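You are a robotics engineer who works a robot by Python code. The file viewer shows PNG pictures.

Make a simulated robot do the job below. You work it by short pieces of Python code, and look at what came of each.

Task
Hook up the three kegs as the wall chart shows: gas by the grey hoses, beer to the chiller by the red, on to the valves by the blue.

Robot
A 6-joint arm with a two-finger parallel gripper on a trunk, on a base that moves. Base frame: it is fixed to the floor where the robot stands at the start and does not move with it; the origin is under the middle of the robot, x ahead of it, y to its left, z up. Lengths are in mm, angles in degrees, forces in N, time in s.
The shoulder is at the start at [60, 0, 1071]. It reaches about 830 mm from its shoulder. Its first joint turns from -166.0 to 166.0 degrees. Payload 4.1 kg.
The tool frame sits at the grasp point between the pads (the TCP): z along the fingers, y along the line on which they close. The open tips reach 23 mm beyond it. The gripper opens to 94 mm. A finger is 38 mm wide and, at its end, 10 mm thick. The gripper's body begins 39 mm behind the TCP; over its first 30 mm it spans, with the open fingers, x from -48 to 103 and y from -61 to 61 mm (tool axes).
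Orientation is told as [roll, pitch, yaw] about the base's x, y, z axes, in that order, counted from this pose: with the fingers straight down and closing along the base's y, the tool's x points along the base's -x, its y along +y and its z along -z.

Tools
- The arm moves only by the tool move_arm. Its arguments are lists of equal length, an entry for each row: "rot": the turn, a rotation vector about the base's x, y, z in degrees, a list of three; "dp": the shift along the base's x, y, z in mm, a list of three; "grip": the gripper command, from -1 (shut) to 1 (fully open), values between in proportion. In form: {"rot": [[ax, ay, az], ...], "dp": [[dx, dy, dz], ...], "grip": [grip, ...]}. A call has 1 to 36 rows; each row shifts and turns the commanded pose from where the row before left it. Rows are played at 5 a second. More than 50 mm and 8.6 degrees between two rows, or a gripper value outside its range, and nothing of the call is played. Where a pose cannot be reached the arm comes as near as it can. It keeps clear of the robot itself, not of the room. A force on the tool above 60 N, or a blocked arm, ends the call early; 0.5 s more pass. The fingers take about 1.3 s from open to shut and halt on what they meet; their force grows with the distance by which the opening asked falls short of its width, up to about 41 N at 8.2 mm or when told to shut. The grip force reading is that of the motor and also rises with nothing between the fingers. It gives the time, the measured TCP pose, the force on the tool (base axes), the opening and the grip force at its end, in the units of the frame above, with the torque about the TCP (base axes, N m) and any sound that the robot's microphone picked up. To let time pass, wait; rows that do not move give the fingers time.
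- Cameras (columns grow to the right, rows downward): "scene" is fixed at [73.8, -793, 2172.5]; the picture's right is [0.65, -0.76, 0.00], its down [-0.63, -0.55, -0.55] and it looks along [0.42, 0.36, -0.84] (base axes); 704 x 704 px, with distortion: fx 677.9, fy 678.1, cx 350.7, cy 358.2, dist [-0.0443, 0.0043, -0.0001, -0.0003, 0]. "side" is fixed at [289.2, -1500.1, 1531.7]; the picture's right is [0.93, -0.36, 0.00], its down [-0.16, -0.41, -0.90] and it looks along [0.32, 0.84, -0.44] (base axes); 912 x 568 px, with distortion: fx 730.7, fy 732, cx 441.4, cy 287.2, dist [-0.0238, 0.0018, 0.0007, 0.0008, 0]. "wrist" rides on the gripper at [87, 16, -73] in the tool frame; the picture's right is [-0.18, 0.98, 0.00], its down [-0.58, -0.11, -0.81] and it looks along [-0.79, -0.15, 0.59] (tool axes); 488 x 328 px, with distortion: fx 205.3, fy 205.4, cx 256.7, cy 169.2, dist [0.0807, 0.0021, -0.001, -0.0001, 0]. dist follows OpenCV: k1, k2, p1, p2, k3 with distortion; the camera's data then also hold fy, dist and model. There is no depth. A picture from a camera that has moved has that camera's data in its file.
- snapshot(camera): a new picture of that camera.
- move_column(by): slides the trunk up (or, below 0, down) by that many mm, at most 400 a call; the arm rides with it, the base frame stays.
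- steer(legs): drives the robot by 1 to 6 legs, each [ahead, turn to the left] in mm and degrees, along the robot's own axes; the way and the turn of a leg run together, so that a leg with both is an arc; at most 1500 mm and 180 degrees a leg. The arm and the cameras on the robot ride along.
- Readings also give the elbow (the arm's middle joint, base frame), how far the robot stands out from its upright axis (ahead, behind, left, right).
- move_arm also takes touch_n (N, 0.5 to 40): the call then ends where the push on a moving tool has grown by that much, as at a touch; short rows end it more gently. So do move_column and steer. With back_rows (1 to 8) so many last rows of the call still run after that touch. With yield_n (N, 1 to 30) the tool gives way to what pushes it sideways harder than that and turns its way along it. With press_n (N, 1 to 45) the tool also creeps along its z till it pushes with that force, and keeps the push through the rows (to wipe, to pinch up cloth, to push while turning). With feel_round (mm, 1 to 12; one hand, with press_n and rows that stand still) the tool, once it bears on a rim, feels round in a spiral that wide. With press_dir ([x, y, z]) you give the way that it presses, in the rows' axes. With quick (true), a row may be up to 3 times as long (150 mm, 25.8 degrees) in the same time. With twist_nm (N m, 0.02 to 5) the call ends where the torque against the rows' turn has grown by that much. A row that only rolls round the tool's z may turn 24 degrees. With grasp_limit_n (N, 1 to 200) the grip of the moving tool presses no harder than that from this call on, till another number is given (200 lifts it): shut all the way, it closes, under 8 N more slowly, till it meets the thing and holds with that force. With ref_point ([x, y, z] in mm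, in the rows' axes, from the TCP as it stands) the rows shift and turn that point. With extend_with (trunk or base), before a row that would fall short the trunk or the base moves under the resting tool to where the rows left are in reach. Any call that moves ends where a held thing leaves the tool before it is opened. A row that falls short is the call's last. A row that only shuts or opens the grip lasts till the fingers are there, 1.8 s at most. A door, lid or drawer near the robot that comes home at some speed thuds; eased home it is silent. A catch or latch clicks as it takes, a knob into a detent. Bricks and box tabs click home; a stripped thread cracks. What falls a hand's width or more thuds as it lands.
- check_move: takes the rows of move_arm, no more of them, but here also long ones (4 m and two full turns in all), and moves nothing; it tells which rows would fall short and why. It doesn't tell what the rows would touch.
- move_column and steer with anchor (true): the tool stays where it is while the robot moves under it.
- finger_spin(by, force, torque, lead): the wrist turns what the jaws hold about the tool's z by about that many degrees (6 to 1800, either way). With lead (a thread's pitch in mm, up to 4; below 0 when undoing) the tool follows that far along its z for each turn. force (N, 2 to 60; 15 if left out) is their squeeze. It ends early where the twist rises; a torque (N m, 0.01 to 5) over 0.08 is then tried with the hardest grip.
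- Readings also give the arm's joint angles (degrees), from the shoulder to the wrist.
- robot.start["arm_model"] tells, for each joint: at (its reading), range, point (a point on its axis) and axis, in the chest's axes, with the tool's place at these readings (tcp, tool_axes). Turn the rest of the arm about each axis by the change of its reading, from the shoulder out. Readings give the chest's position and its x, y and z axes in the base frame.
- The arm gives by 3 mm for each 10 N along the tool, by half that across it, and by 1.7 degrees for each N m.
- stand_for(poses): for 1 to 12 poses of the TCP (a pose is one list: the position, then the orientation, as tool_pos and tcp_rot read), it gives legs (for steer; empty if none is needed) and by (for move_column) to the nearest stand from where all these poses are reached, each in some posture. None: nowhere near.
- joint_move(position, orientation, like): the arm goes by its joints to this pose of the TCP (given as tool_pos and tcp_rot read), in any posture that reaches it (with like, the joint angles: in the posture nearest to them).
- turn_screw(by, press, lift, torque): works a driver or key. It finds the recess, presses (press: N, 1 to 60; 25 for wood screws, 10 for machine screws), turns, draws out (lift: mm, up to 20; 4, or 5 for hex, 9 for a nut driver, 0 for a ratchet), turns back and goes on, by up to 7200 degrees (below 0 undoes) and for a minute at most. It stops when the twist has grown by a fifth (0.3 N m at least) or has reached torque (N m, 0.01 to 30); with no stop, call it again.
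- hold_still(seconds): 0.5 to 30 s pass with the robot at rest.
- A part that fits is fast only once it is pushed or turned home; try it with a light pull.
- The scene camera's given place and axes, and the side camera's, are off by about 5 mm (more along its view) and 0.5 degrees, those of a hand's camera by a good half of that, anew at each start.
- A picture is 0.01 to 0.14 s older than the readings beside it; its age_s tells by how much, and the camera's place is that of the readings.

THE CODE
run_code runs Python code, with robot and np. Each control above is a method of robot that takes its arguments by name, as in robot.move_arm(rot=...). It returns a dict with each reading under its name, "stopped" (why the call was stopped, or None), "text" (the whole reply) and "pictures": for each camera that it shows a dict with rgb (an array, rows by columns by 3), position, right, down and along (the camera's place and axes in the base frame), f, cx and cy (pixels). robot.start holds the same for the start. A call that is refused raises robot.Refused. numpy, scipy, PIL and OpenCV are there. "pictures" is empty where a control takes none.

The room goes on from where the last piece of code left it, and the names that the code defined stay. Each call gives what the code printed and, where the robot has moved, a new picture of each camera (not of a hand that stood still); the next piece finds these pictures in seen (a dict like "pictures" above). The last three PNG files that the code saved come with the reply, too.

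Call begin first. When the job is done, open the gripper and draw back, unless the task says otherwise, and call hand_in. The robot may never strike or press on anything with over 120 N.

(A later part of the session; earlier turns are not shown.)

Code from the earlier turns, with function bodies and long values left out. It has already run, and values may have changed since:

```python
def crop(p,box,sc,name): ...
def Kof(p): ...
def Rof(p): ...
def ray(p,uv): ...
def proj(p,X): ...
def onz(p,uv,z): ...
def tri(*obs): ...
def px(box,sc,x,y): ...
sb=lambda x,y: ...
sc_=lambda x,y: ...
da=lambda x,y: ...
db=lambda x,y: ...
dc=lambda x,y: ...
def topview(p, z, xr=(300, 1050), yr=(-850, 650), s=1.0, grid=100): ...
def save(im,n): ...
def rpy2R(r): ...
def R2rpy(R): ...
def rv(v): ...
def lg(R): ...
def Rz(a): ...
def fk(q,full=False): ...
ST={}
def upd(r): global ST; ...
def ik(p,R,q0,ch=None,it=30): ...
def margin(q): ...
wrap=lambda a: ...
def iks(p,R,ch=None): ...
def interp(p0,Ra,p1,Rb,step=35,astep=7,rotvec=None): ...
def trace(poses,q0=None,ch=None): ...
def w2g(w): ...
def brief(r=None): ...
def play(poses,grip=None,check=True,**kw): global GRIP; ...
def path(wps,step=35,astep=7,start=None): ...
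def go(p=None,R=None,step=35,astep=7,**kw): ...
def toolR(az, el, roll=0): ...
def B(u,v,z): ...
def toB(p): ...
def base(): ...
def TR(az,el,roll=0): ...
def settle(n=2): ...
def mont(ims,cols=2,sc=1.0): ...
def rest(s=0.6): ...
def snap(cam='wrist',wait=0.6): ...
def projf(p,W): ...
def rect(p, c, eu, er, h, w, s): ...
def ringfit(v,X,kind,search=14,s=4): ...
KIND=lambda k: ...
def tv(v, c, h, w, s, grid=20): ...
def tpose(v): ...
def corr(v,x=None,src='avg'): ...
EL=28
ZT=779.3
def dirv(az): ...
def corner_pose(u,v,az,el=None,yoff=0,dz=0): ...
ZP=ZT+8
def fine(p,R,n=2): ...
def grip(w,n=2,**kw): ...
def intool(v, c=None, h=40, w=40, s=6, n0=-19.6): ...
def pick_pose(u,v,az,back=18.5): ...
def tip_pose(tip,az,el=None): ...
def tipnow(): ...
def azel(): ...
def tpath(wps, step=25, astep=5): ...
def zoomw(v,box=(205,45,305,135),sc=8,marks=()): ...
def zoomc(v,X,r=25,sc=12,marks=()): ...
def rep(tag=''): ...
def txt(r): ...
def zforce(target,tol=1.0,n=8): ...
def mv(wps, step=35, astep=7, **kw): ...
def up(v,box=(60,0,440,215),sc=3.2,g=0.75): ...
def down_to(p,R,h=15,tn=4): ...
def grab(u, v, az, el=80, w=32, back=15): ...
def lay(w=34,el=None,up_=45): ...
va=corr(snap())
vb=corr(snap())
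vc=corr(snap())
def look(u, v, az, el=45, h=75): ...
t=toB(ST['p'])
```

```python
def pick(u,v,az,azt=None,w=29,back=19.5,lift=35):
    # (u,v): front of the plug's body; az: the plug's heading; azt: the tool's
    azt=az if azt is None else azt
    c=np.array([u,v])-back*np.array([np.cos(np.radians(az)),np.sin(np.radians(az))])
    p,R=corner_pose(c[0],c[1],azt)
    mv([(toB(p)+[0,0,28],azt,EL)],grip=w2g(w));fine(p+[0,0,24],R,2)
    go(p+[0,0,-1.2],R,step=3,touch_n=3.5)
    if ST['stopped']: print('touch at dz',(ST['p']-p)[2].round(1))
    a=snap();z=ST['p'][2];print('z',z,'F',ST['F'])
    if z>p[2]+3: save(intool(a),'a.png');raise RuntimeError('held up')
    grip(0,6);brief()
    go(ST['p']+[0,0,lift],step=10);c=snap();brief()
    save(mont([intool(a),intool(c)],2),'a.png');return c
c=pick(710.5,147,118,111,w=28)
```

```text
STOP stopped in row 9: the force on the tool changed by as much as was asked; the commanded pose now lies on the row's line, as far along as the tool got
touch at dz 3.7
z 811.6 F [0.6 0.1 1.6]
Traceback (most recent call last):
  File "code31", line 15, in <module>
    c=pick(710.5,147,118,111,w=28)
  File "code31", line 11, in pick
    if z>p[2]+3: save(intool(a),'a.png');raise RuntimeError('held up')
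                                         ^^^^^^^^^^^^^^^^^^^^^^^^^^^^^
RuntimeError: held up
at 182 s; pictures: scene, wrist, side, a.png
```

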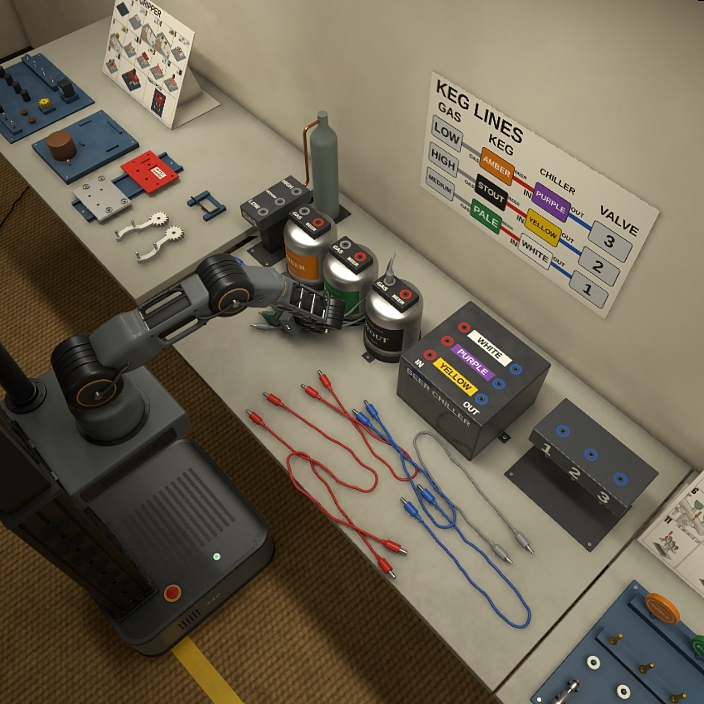

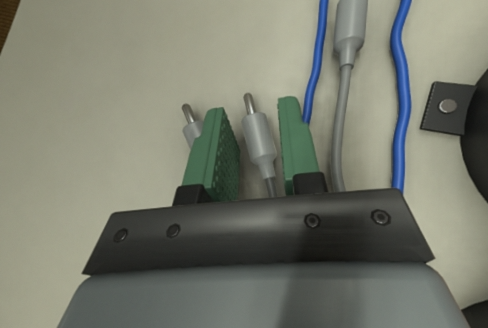

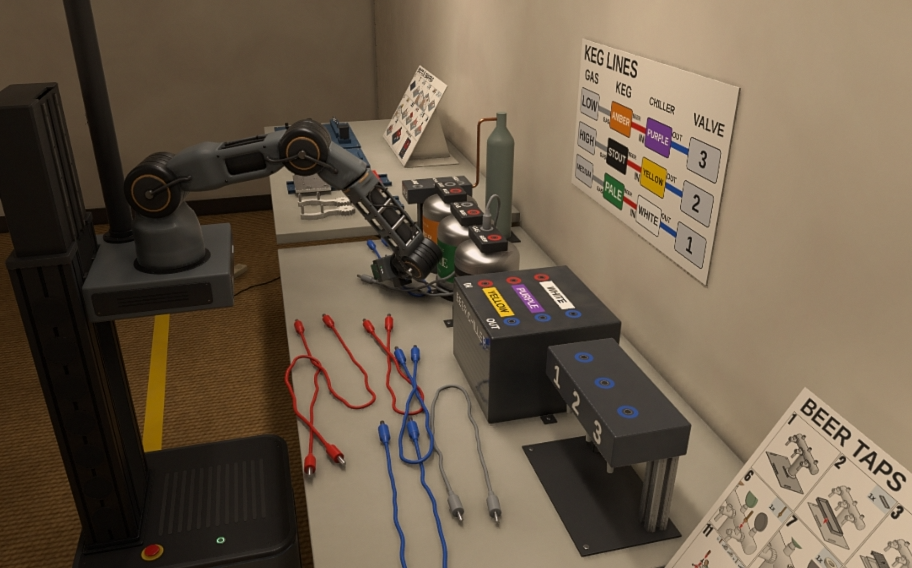

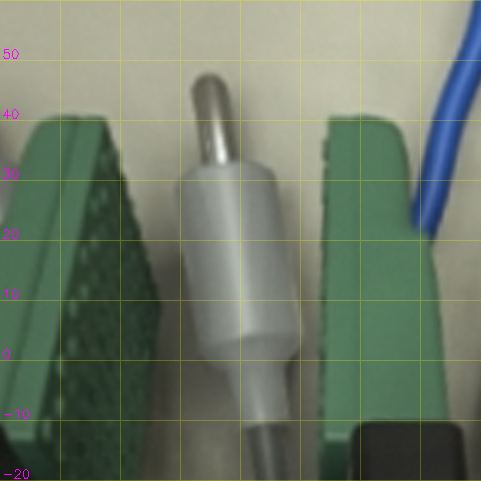

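```python
go(ST['p']+[0,0,3]);grip(21,3)
go(np.r_[ST['p'][:2],806.6],step=1.5,touch_n=4);brief()
a=snap();brief()
if ST['p'][2]<810:
    grip(0,6);brief();go(ST['p']+[0,0,35],step=10);c=snap();brief();save(mont([intool(a),intool(c)],2),'a.png')
else: save(intool(a),'a.png')
```

```text
STOP stopped in row 6: the force on the tool changed by as much as was asked; the commanded pose now lies on the row's line, as far along as the tool got
t 185.6 p [733.3  28.  810.5] rpy [0.0, 61.5, -75.8] F [-0.7  0.   1.4] w 21.3 0.2 q [12.  69.9 73.6 47.9 84.3 30.1] stop: stopped in row 6: the force on the tool changed by as much as was asked; the commanded pose now lies on the row's line, as far along as the tool got
t 186.2 p [733.1  27.8 810.8] rpy [0.6, 62.0, -75.4] F [-0.4  1.2  3.1] w 21.3 0.1 q [12.1 70.1 73.5 48.1 84.6 29.7] stop: None
at 186 s; pictures: scene, wrist, side, a.png
```

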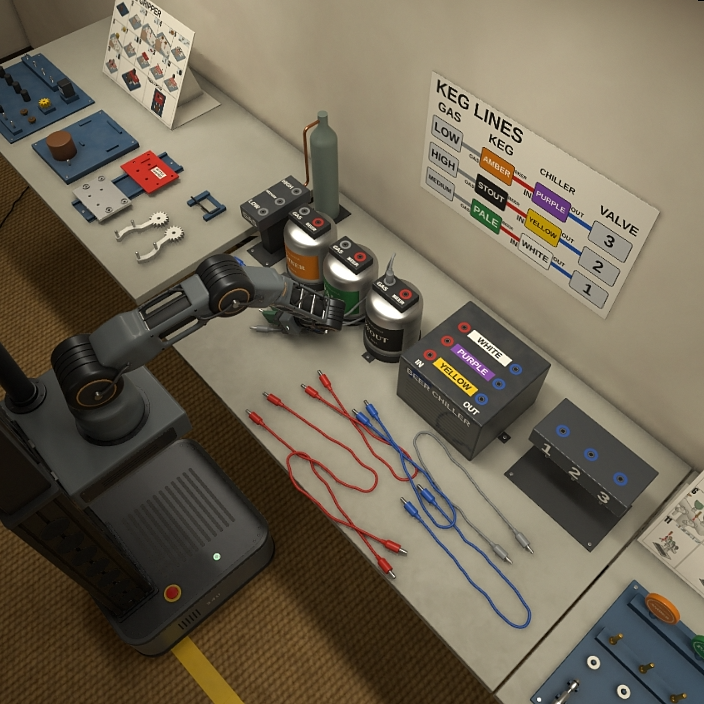

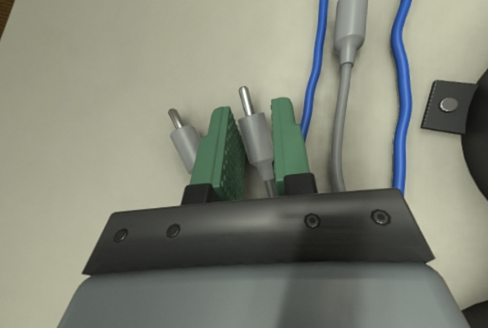

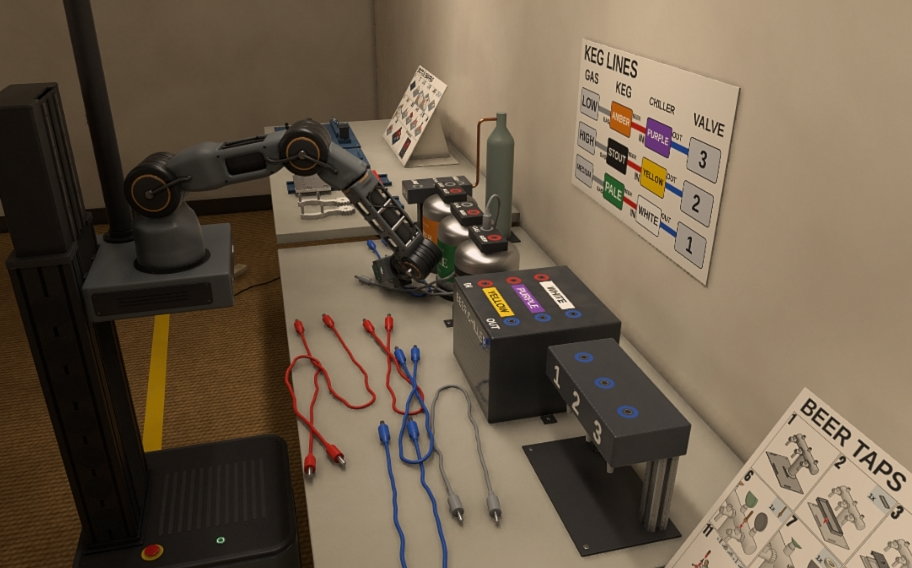

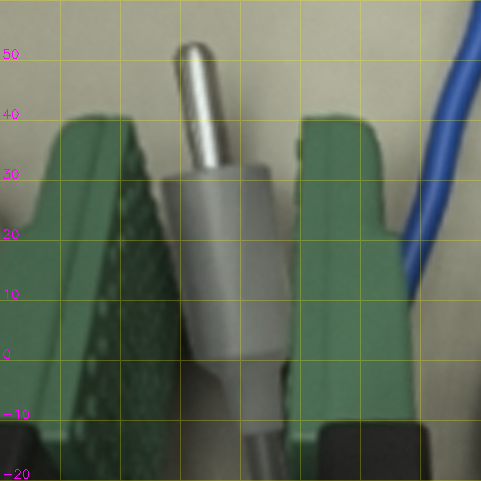

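```python
grip(30,2);go(ST['p']+[0,0,45],step=10)
w=look(712,140,115,55,60)
```

```text
at 191 s; pictures: scene, wrist, side, a.png
```

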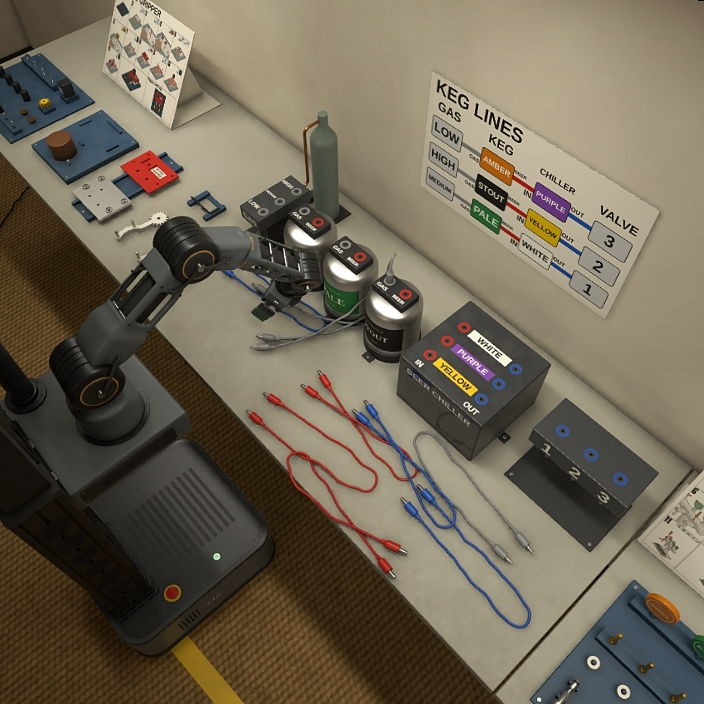

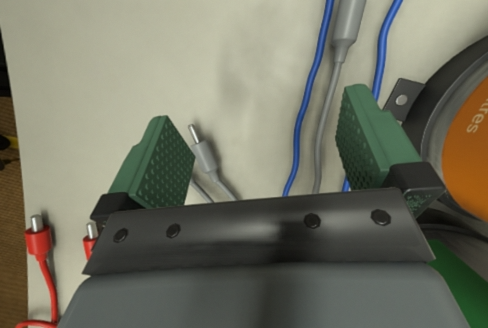

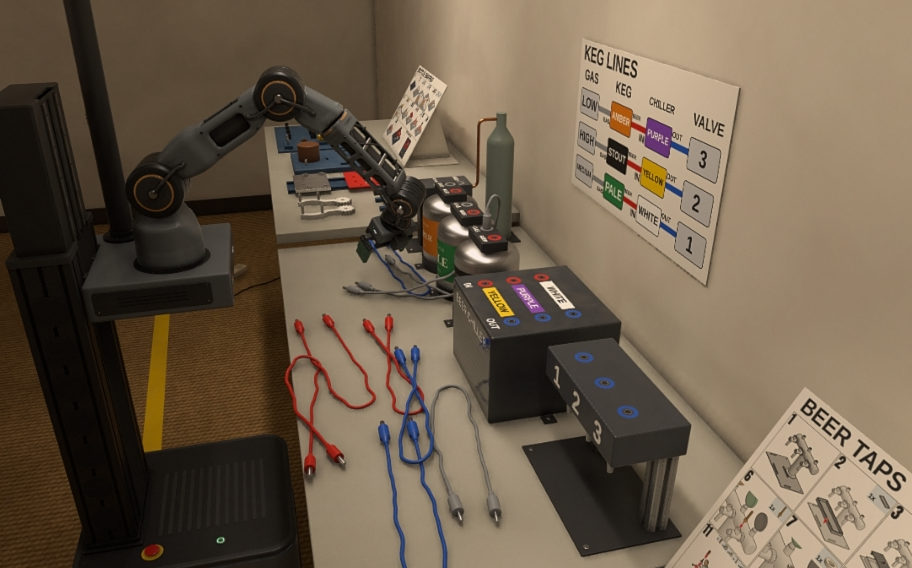

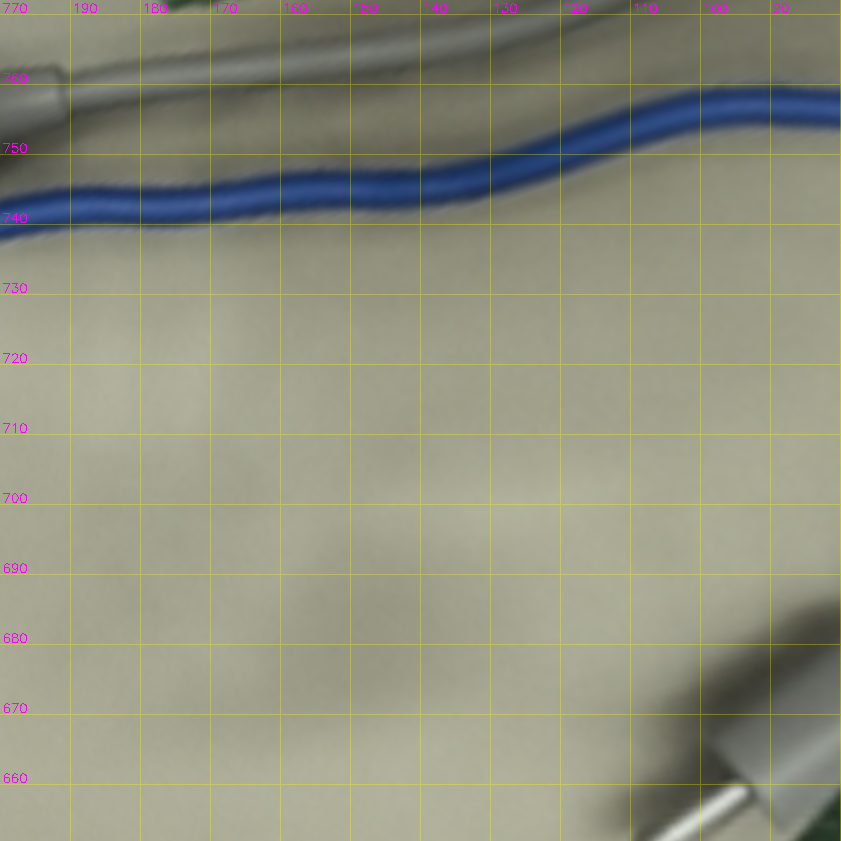

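```python
mv([((700,20,900),150,55)]);va=snap()
mv([((770,-25,900),165,85)]);vb=snap()
mv([((620,150,1000),165,85)]);rest(2)
save(up(va),'a.png');save(up(vb),'b.png');crop(snap('scene',0),(210,230,420,400),5,'c.png')
```

```text
at 199 s; pictures: scene, wrist, side, a.png, b.png, c.png
```

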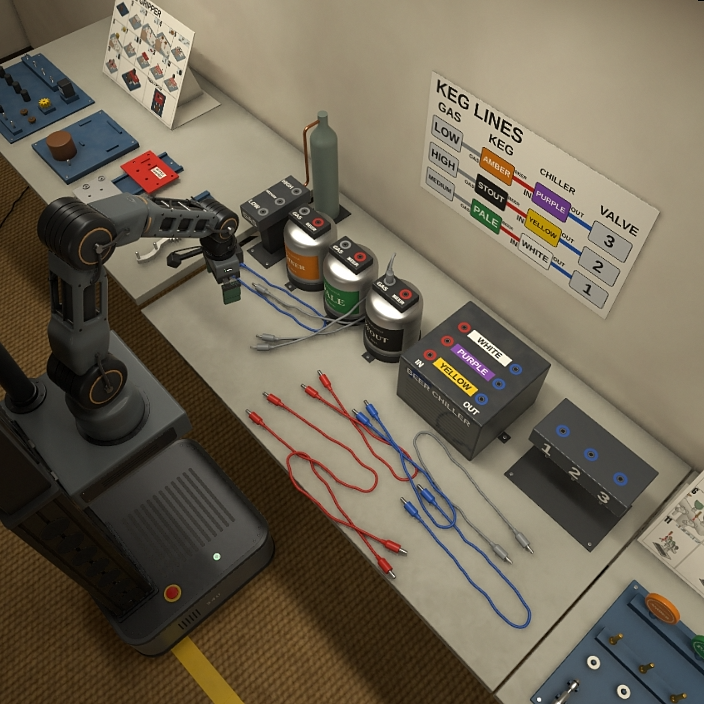

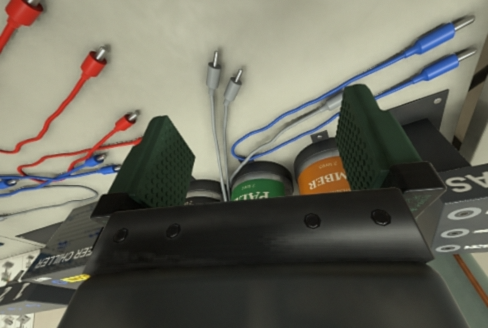

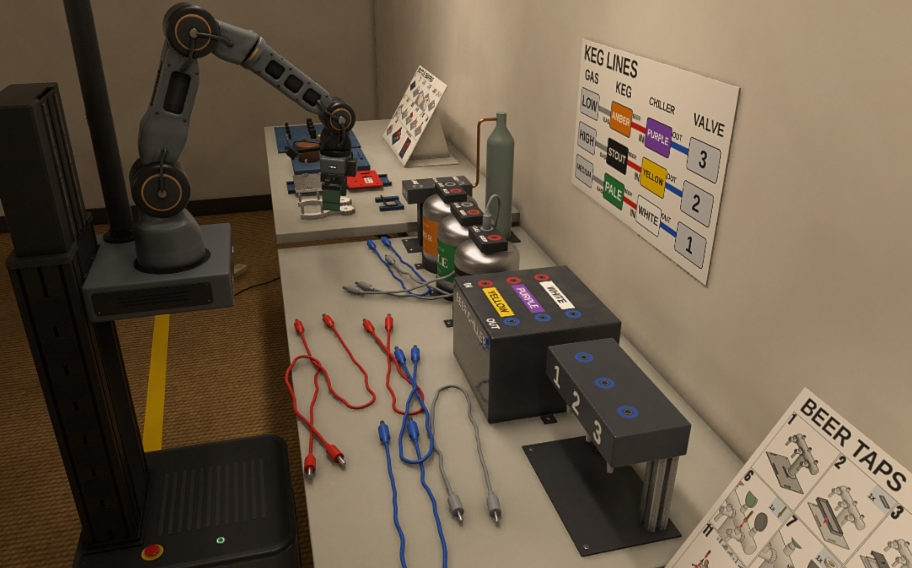

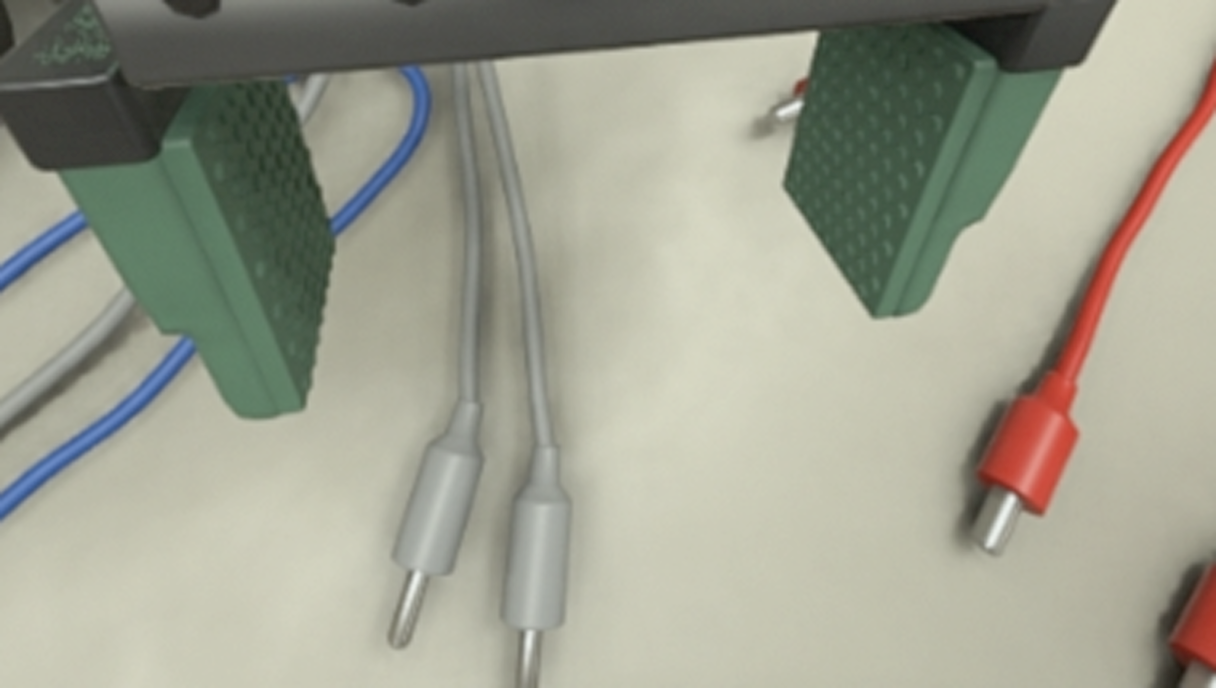

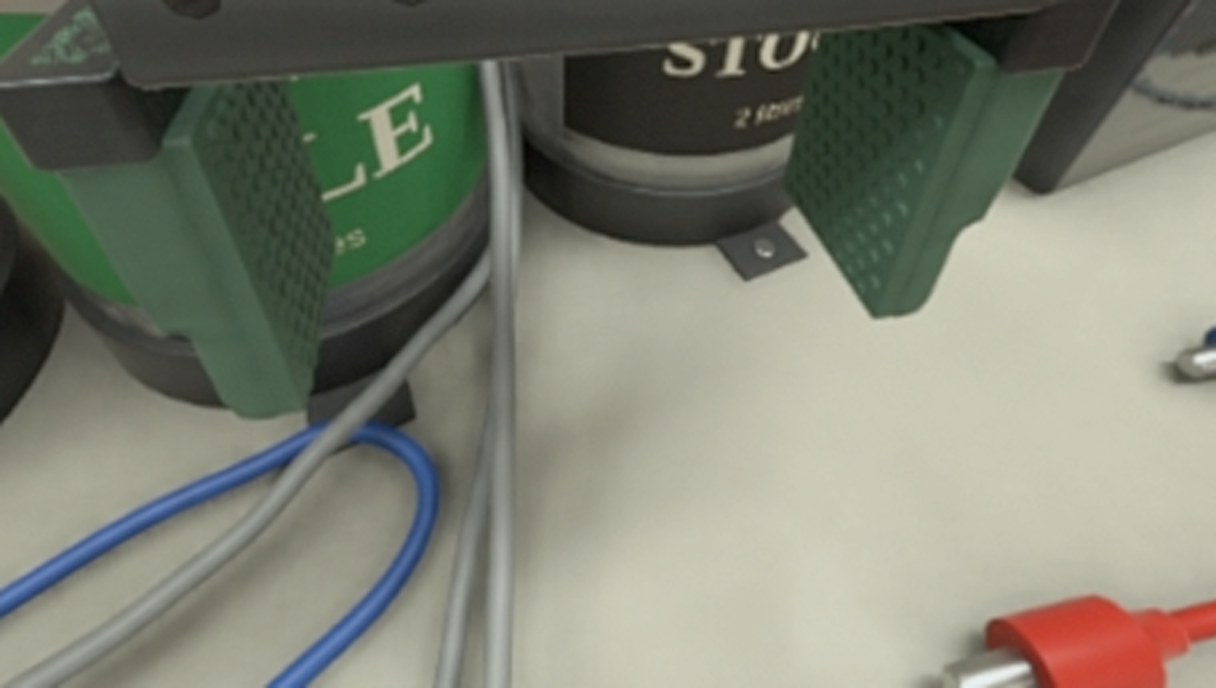

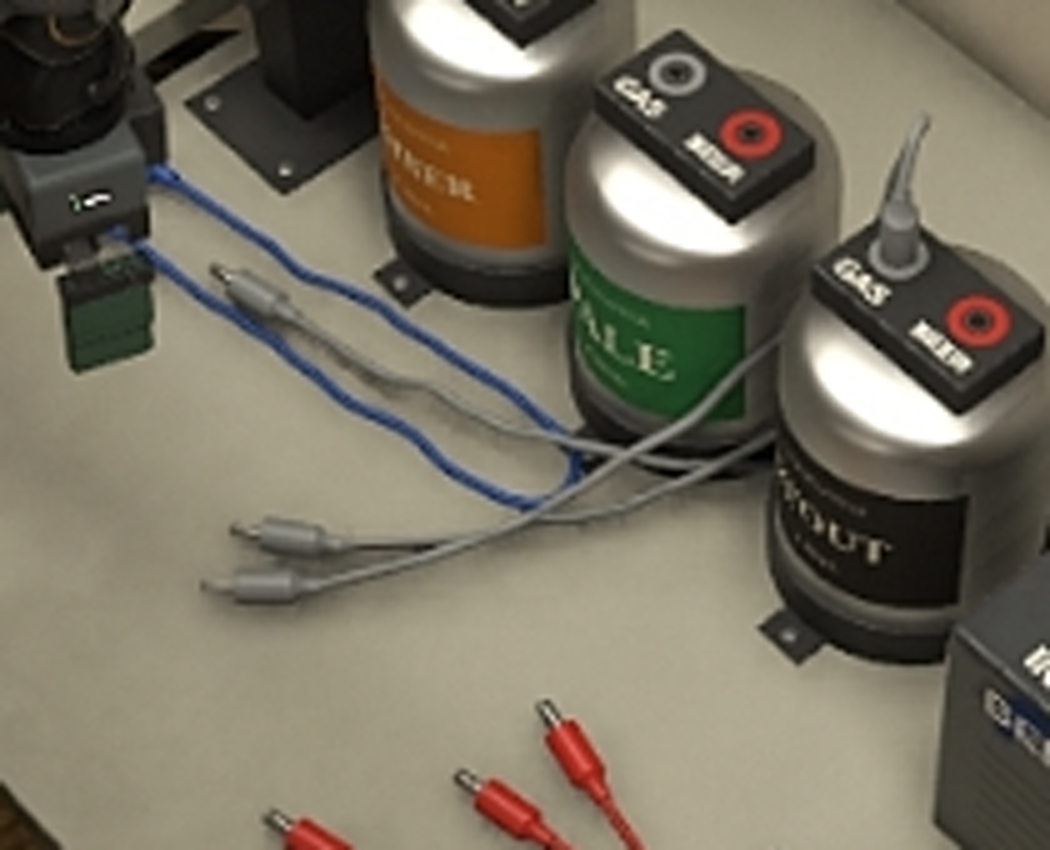

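```python
w=look(752,225,100,55,60)
```

```text
at 202 s; pictures: scene, wrist, side, a.png
```

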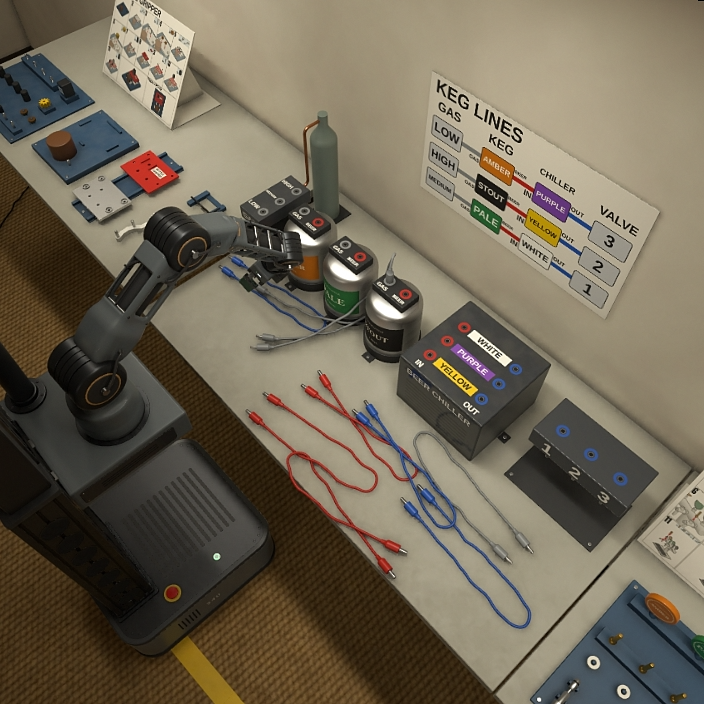

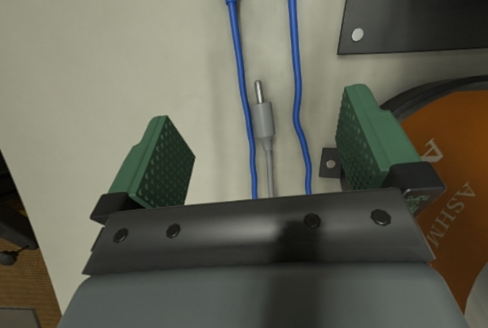

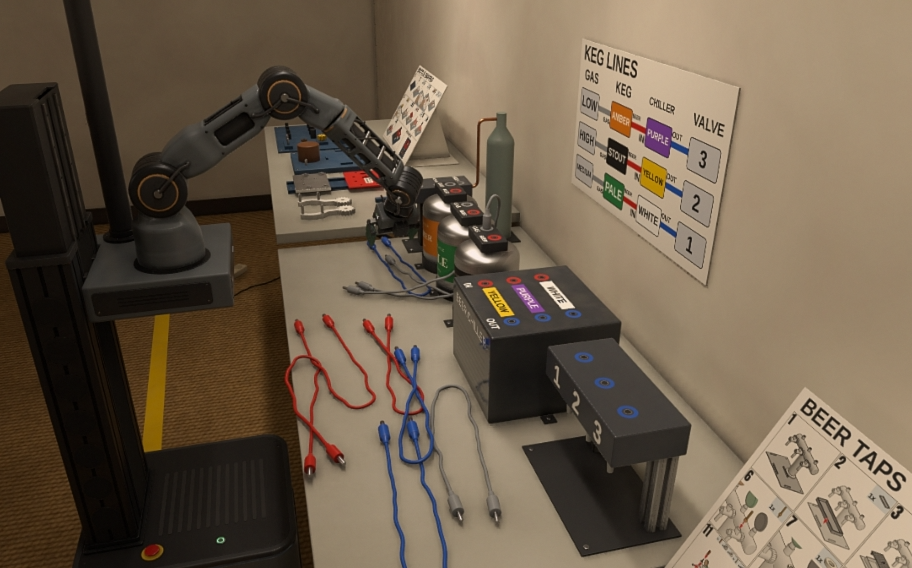

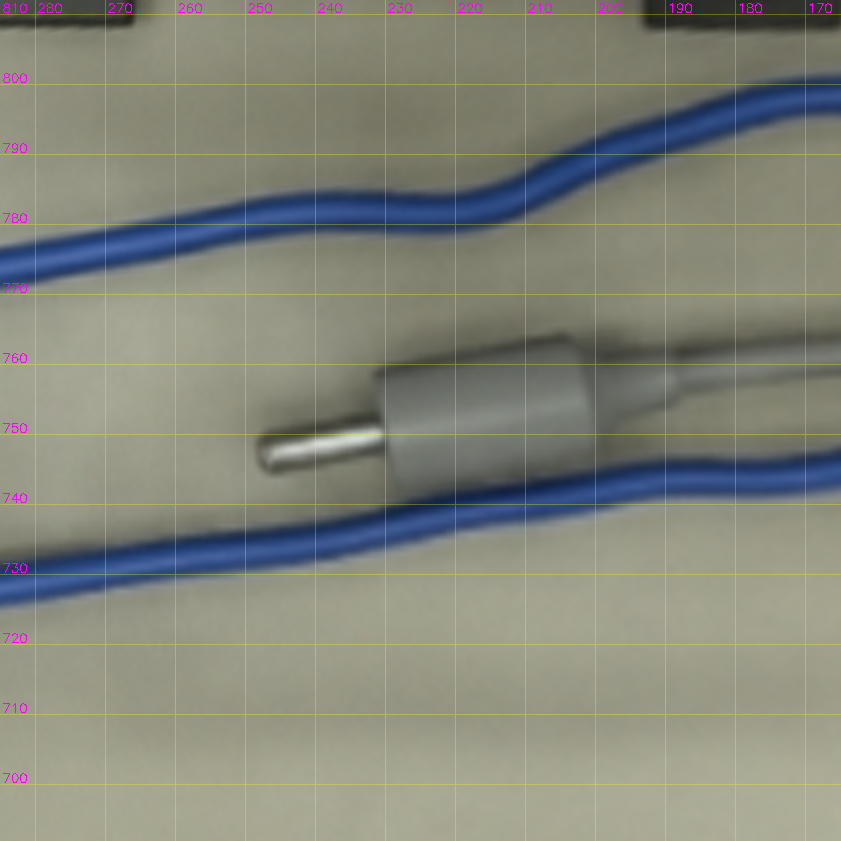

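```python
R=TR(99,90);p=B(752.7,214,ZT+23+6.3)
mv([(toB(p)+[-10,0,50],99,90)],grip=w2g(26));down_to(p,R,15,3)
if ST['stopped']: go(ST['p']+[0,0,0.7])
grip(0,5);brief()
go(ST['p']+[0,0,25],step=6);a=snap();brief()
mv([((700,215,880),115,85),((620,220,960),130,80)],step=12,touch_n=6);brief()
save(up(a),'a.png');crop(snap('scene'),(170,200,420,400),4.5,'b.png');crop(snap('side',0),(300,140,520,320),5,'c.png')
```

```text
STOP stopped in row 5: the force on the tool changed by as much as was asked; the commanded pose now lies on the row's line, as far along as the tool got
touch at dz -0.5
t 209.3 p [772.1 119.4 808.5] rpy [0.1, 0.0, -88.1] F [-0.1  0.8 -0.3] w 16.8 41.0 q [-14.7  53.8  87.6   0.   38.6  96. ] stop: None
t 211.3 p [772.4 118.7 834.1] rpy [0.1, 0.0, -88.1] F [-0.7  0.6 -0.4] w 16.8 41.5 q [-14.7  50.5  88.4   0.   41.   96. ] stop: None
t 219.0 p [642.2 143.3 960.3] rpy [-0.4, 10.0, -56.9] F [ 0.3 -0.3 -0.2] w 16.8 41.1 q [-16.7  20.2 115.9  12.   48.9  58.4] stop: None
at 220 s; pictures: scene, wrist, side, a.png, b.png, c.png
```

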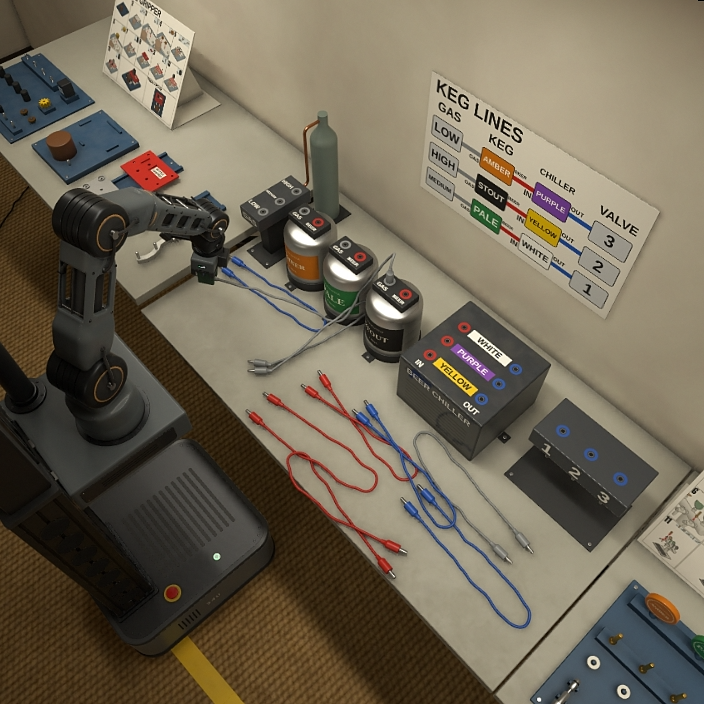

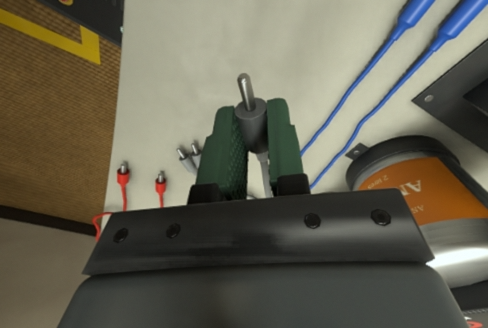

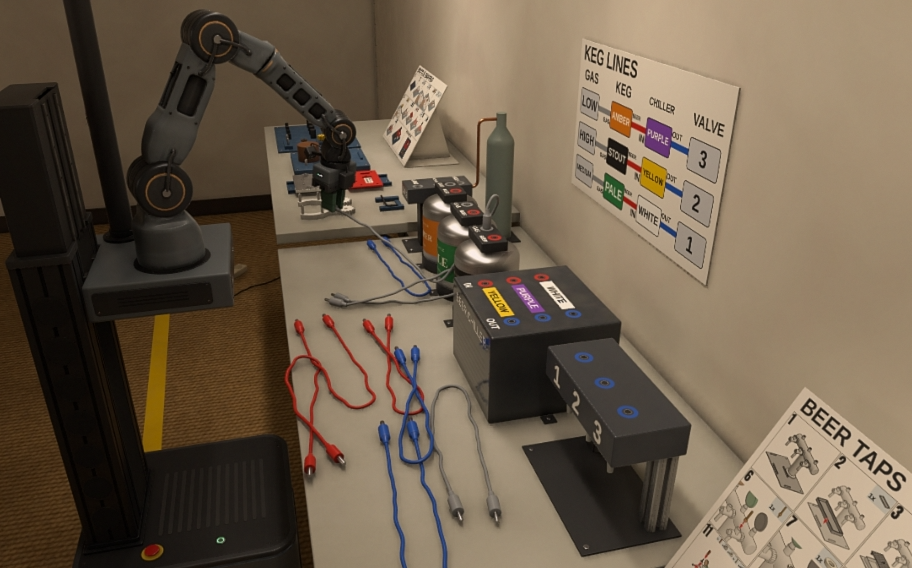

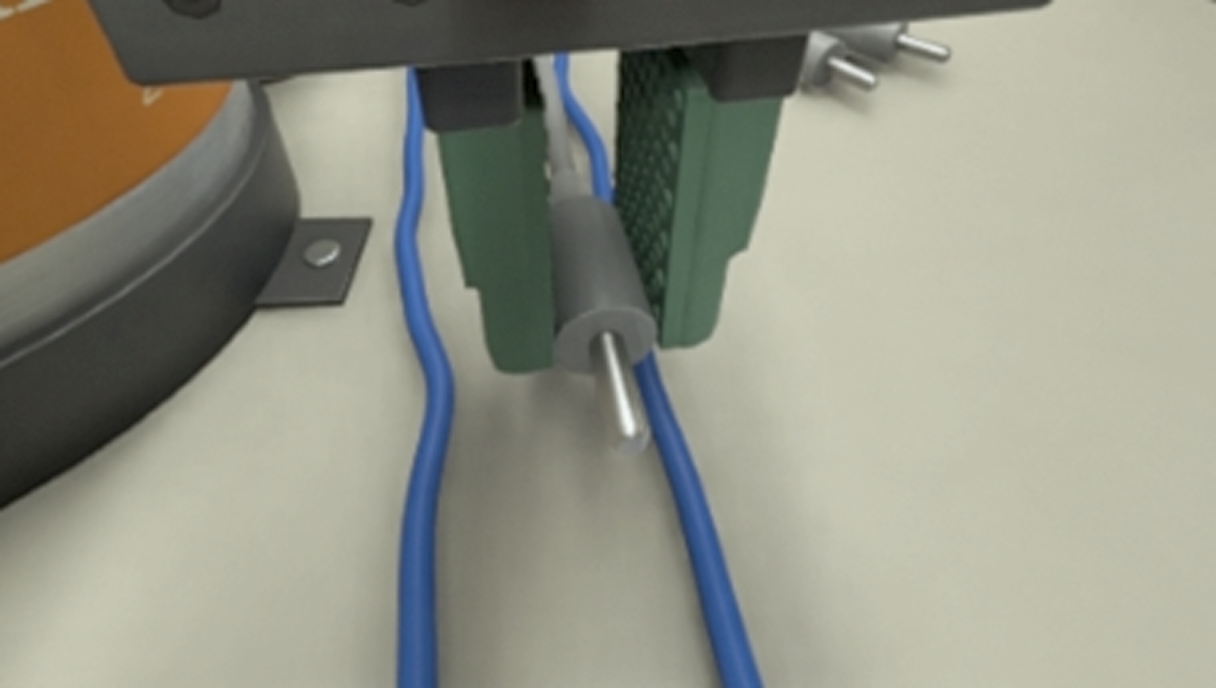

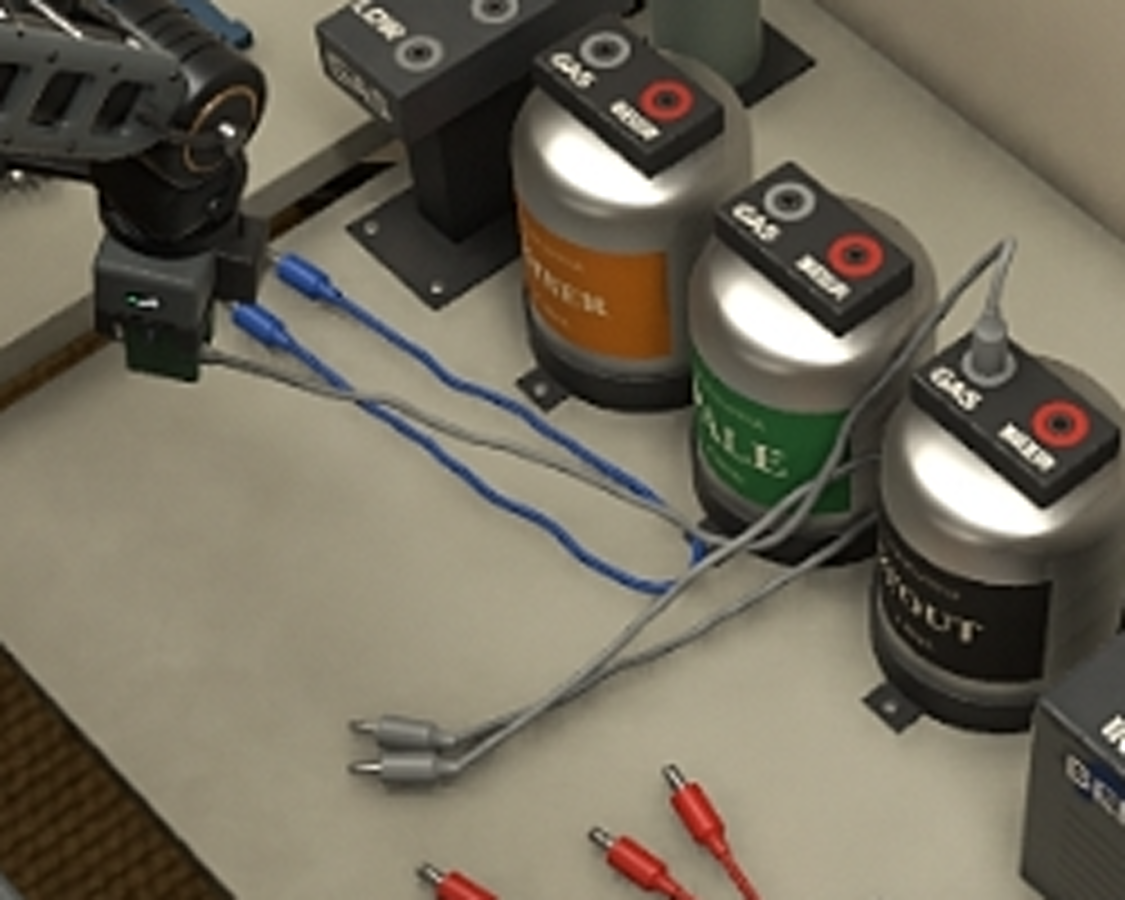

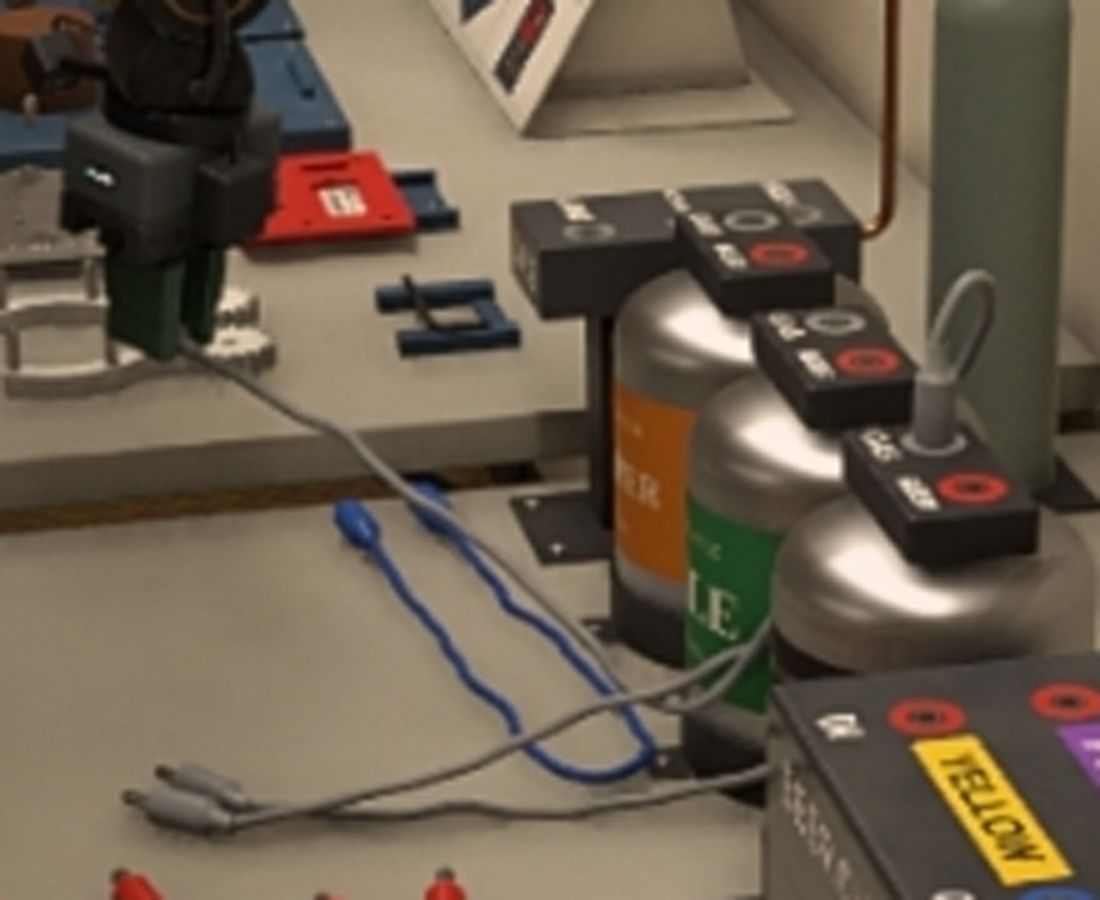

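```python
mv([((585,205,840),135,90)],step=15)
go(np.r_[ST['p'][:2],ZT+23+6],step=6,touch_n=4);brief();grip(34,3);go(ST['p']+[0,0,50],step=15)
w=look(610,40,135,50,70);save(tv(w,(620,40,ZP),80,80,6,10),'a.png')
crop(snap('scene',0),(170,200,420,400),4.5,'b.png')
```

```text
STOP stopped in row 6: the force on the tool changed by as much as was asked; the commanded pose now lies on the row's line, as far along as the tool got
t 224.1 p [606.2 131.  809. ] rpy [0.5, 0.0, -52.1] F [0. 0. 1.] w 16.8 40.7 q [-20.1  37.2 125.9   0.4  16.6  65.1] stop: stopped in row 6: the force on the tool changed by as much as was asked; the commanded pose now lies on the row's line, as far along as the tool got
at 229 s; pictures: scene, wrist, side, a.png, b.png
```

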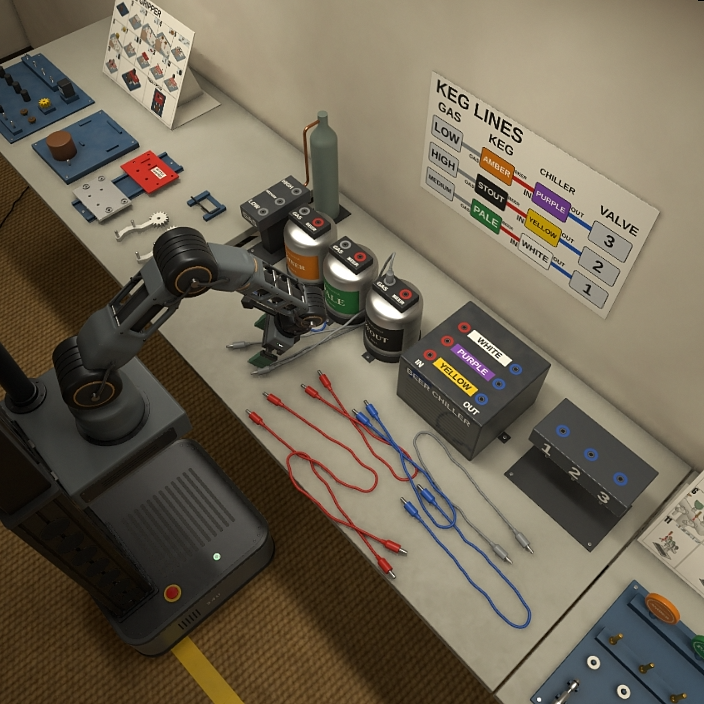

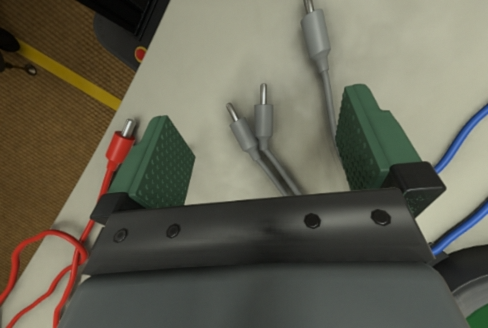

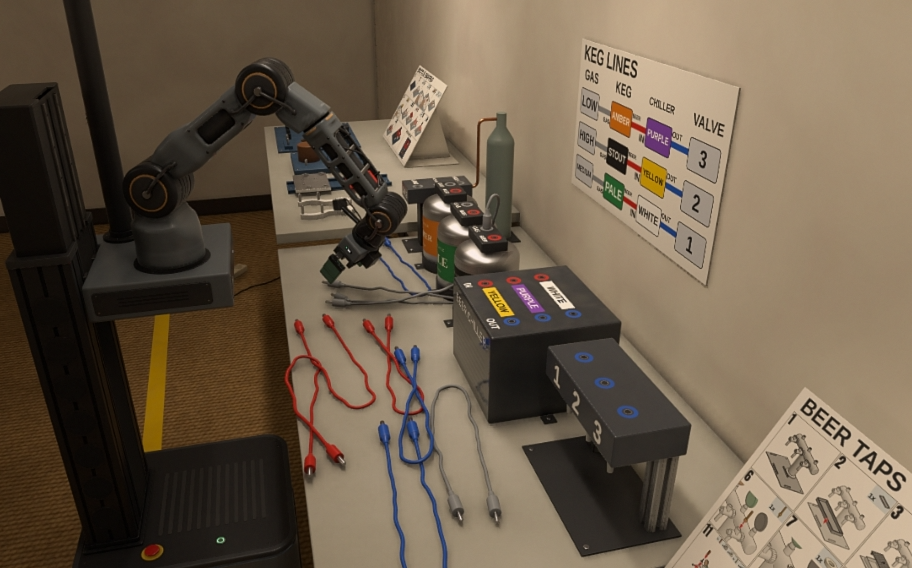

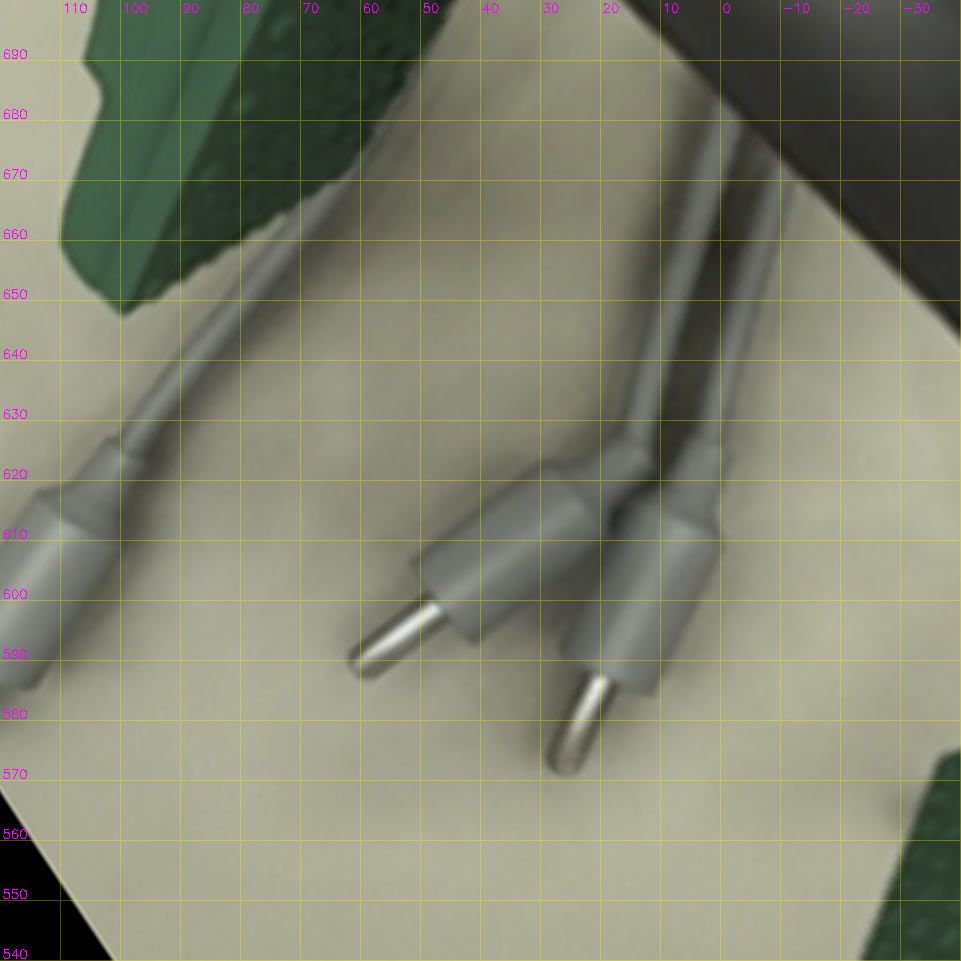

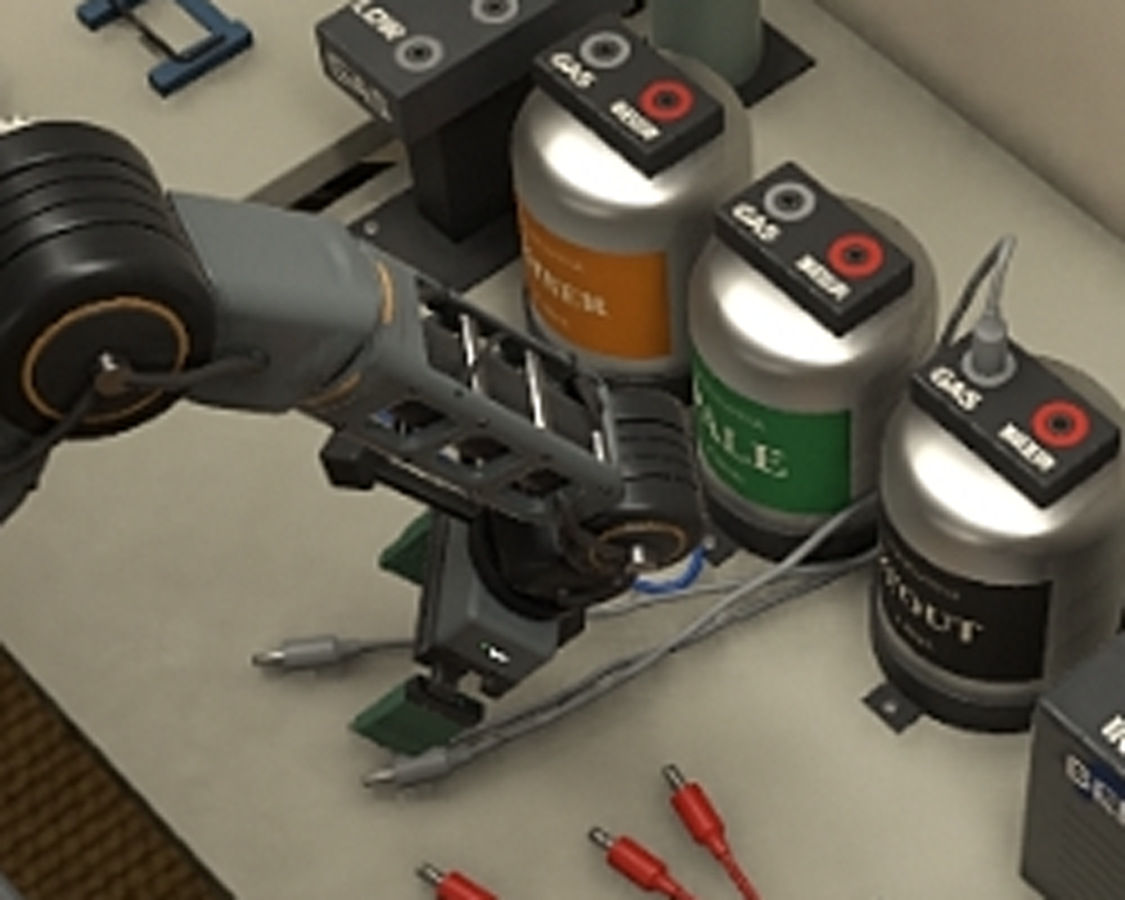

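```python
w=look(590,118,148,35,60)
```

```text
at 230 s; pictures: scene, wrist, side, a.png
```

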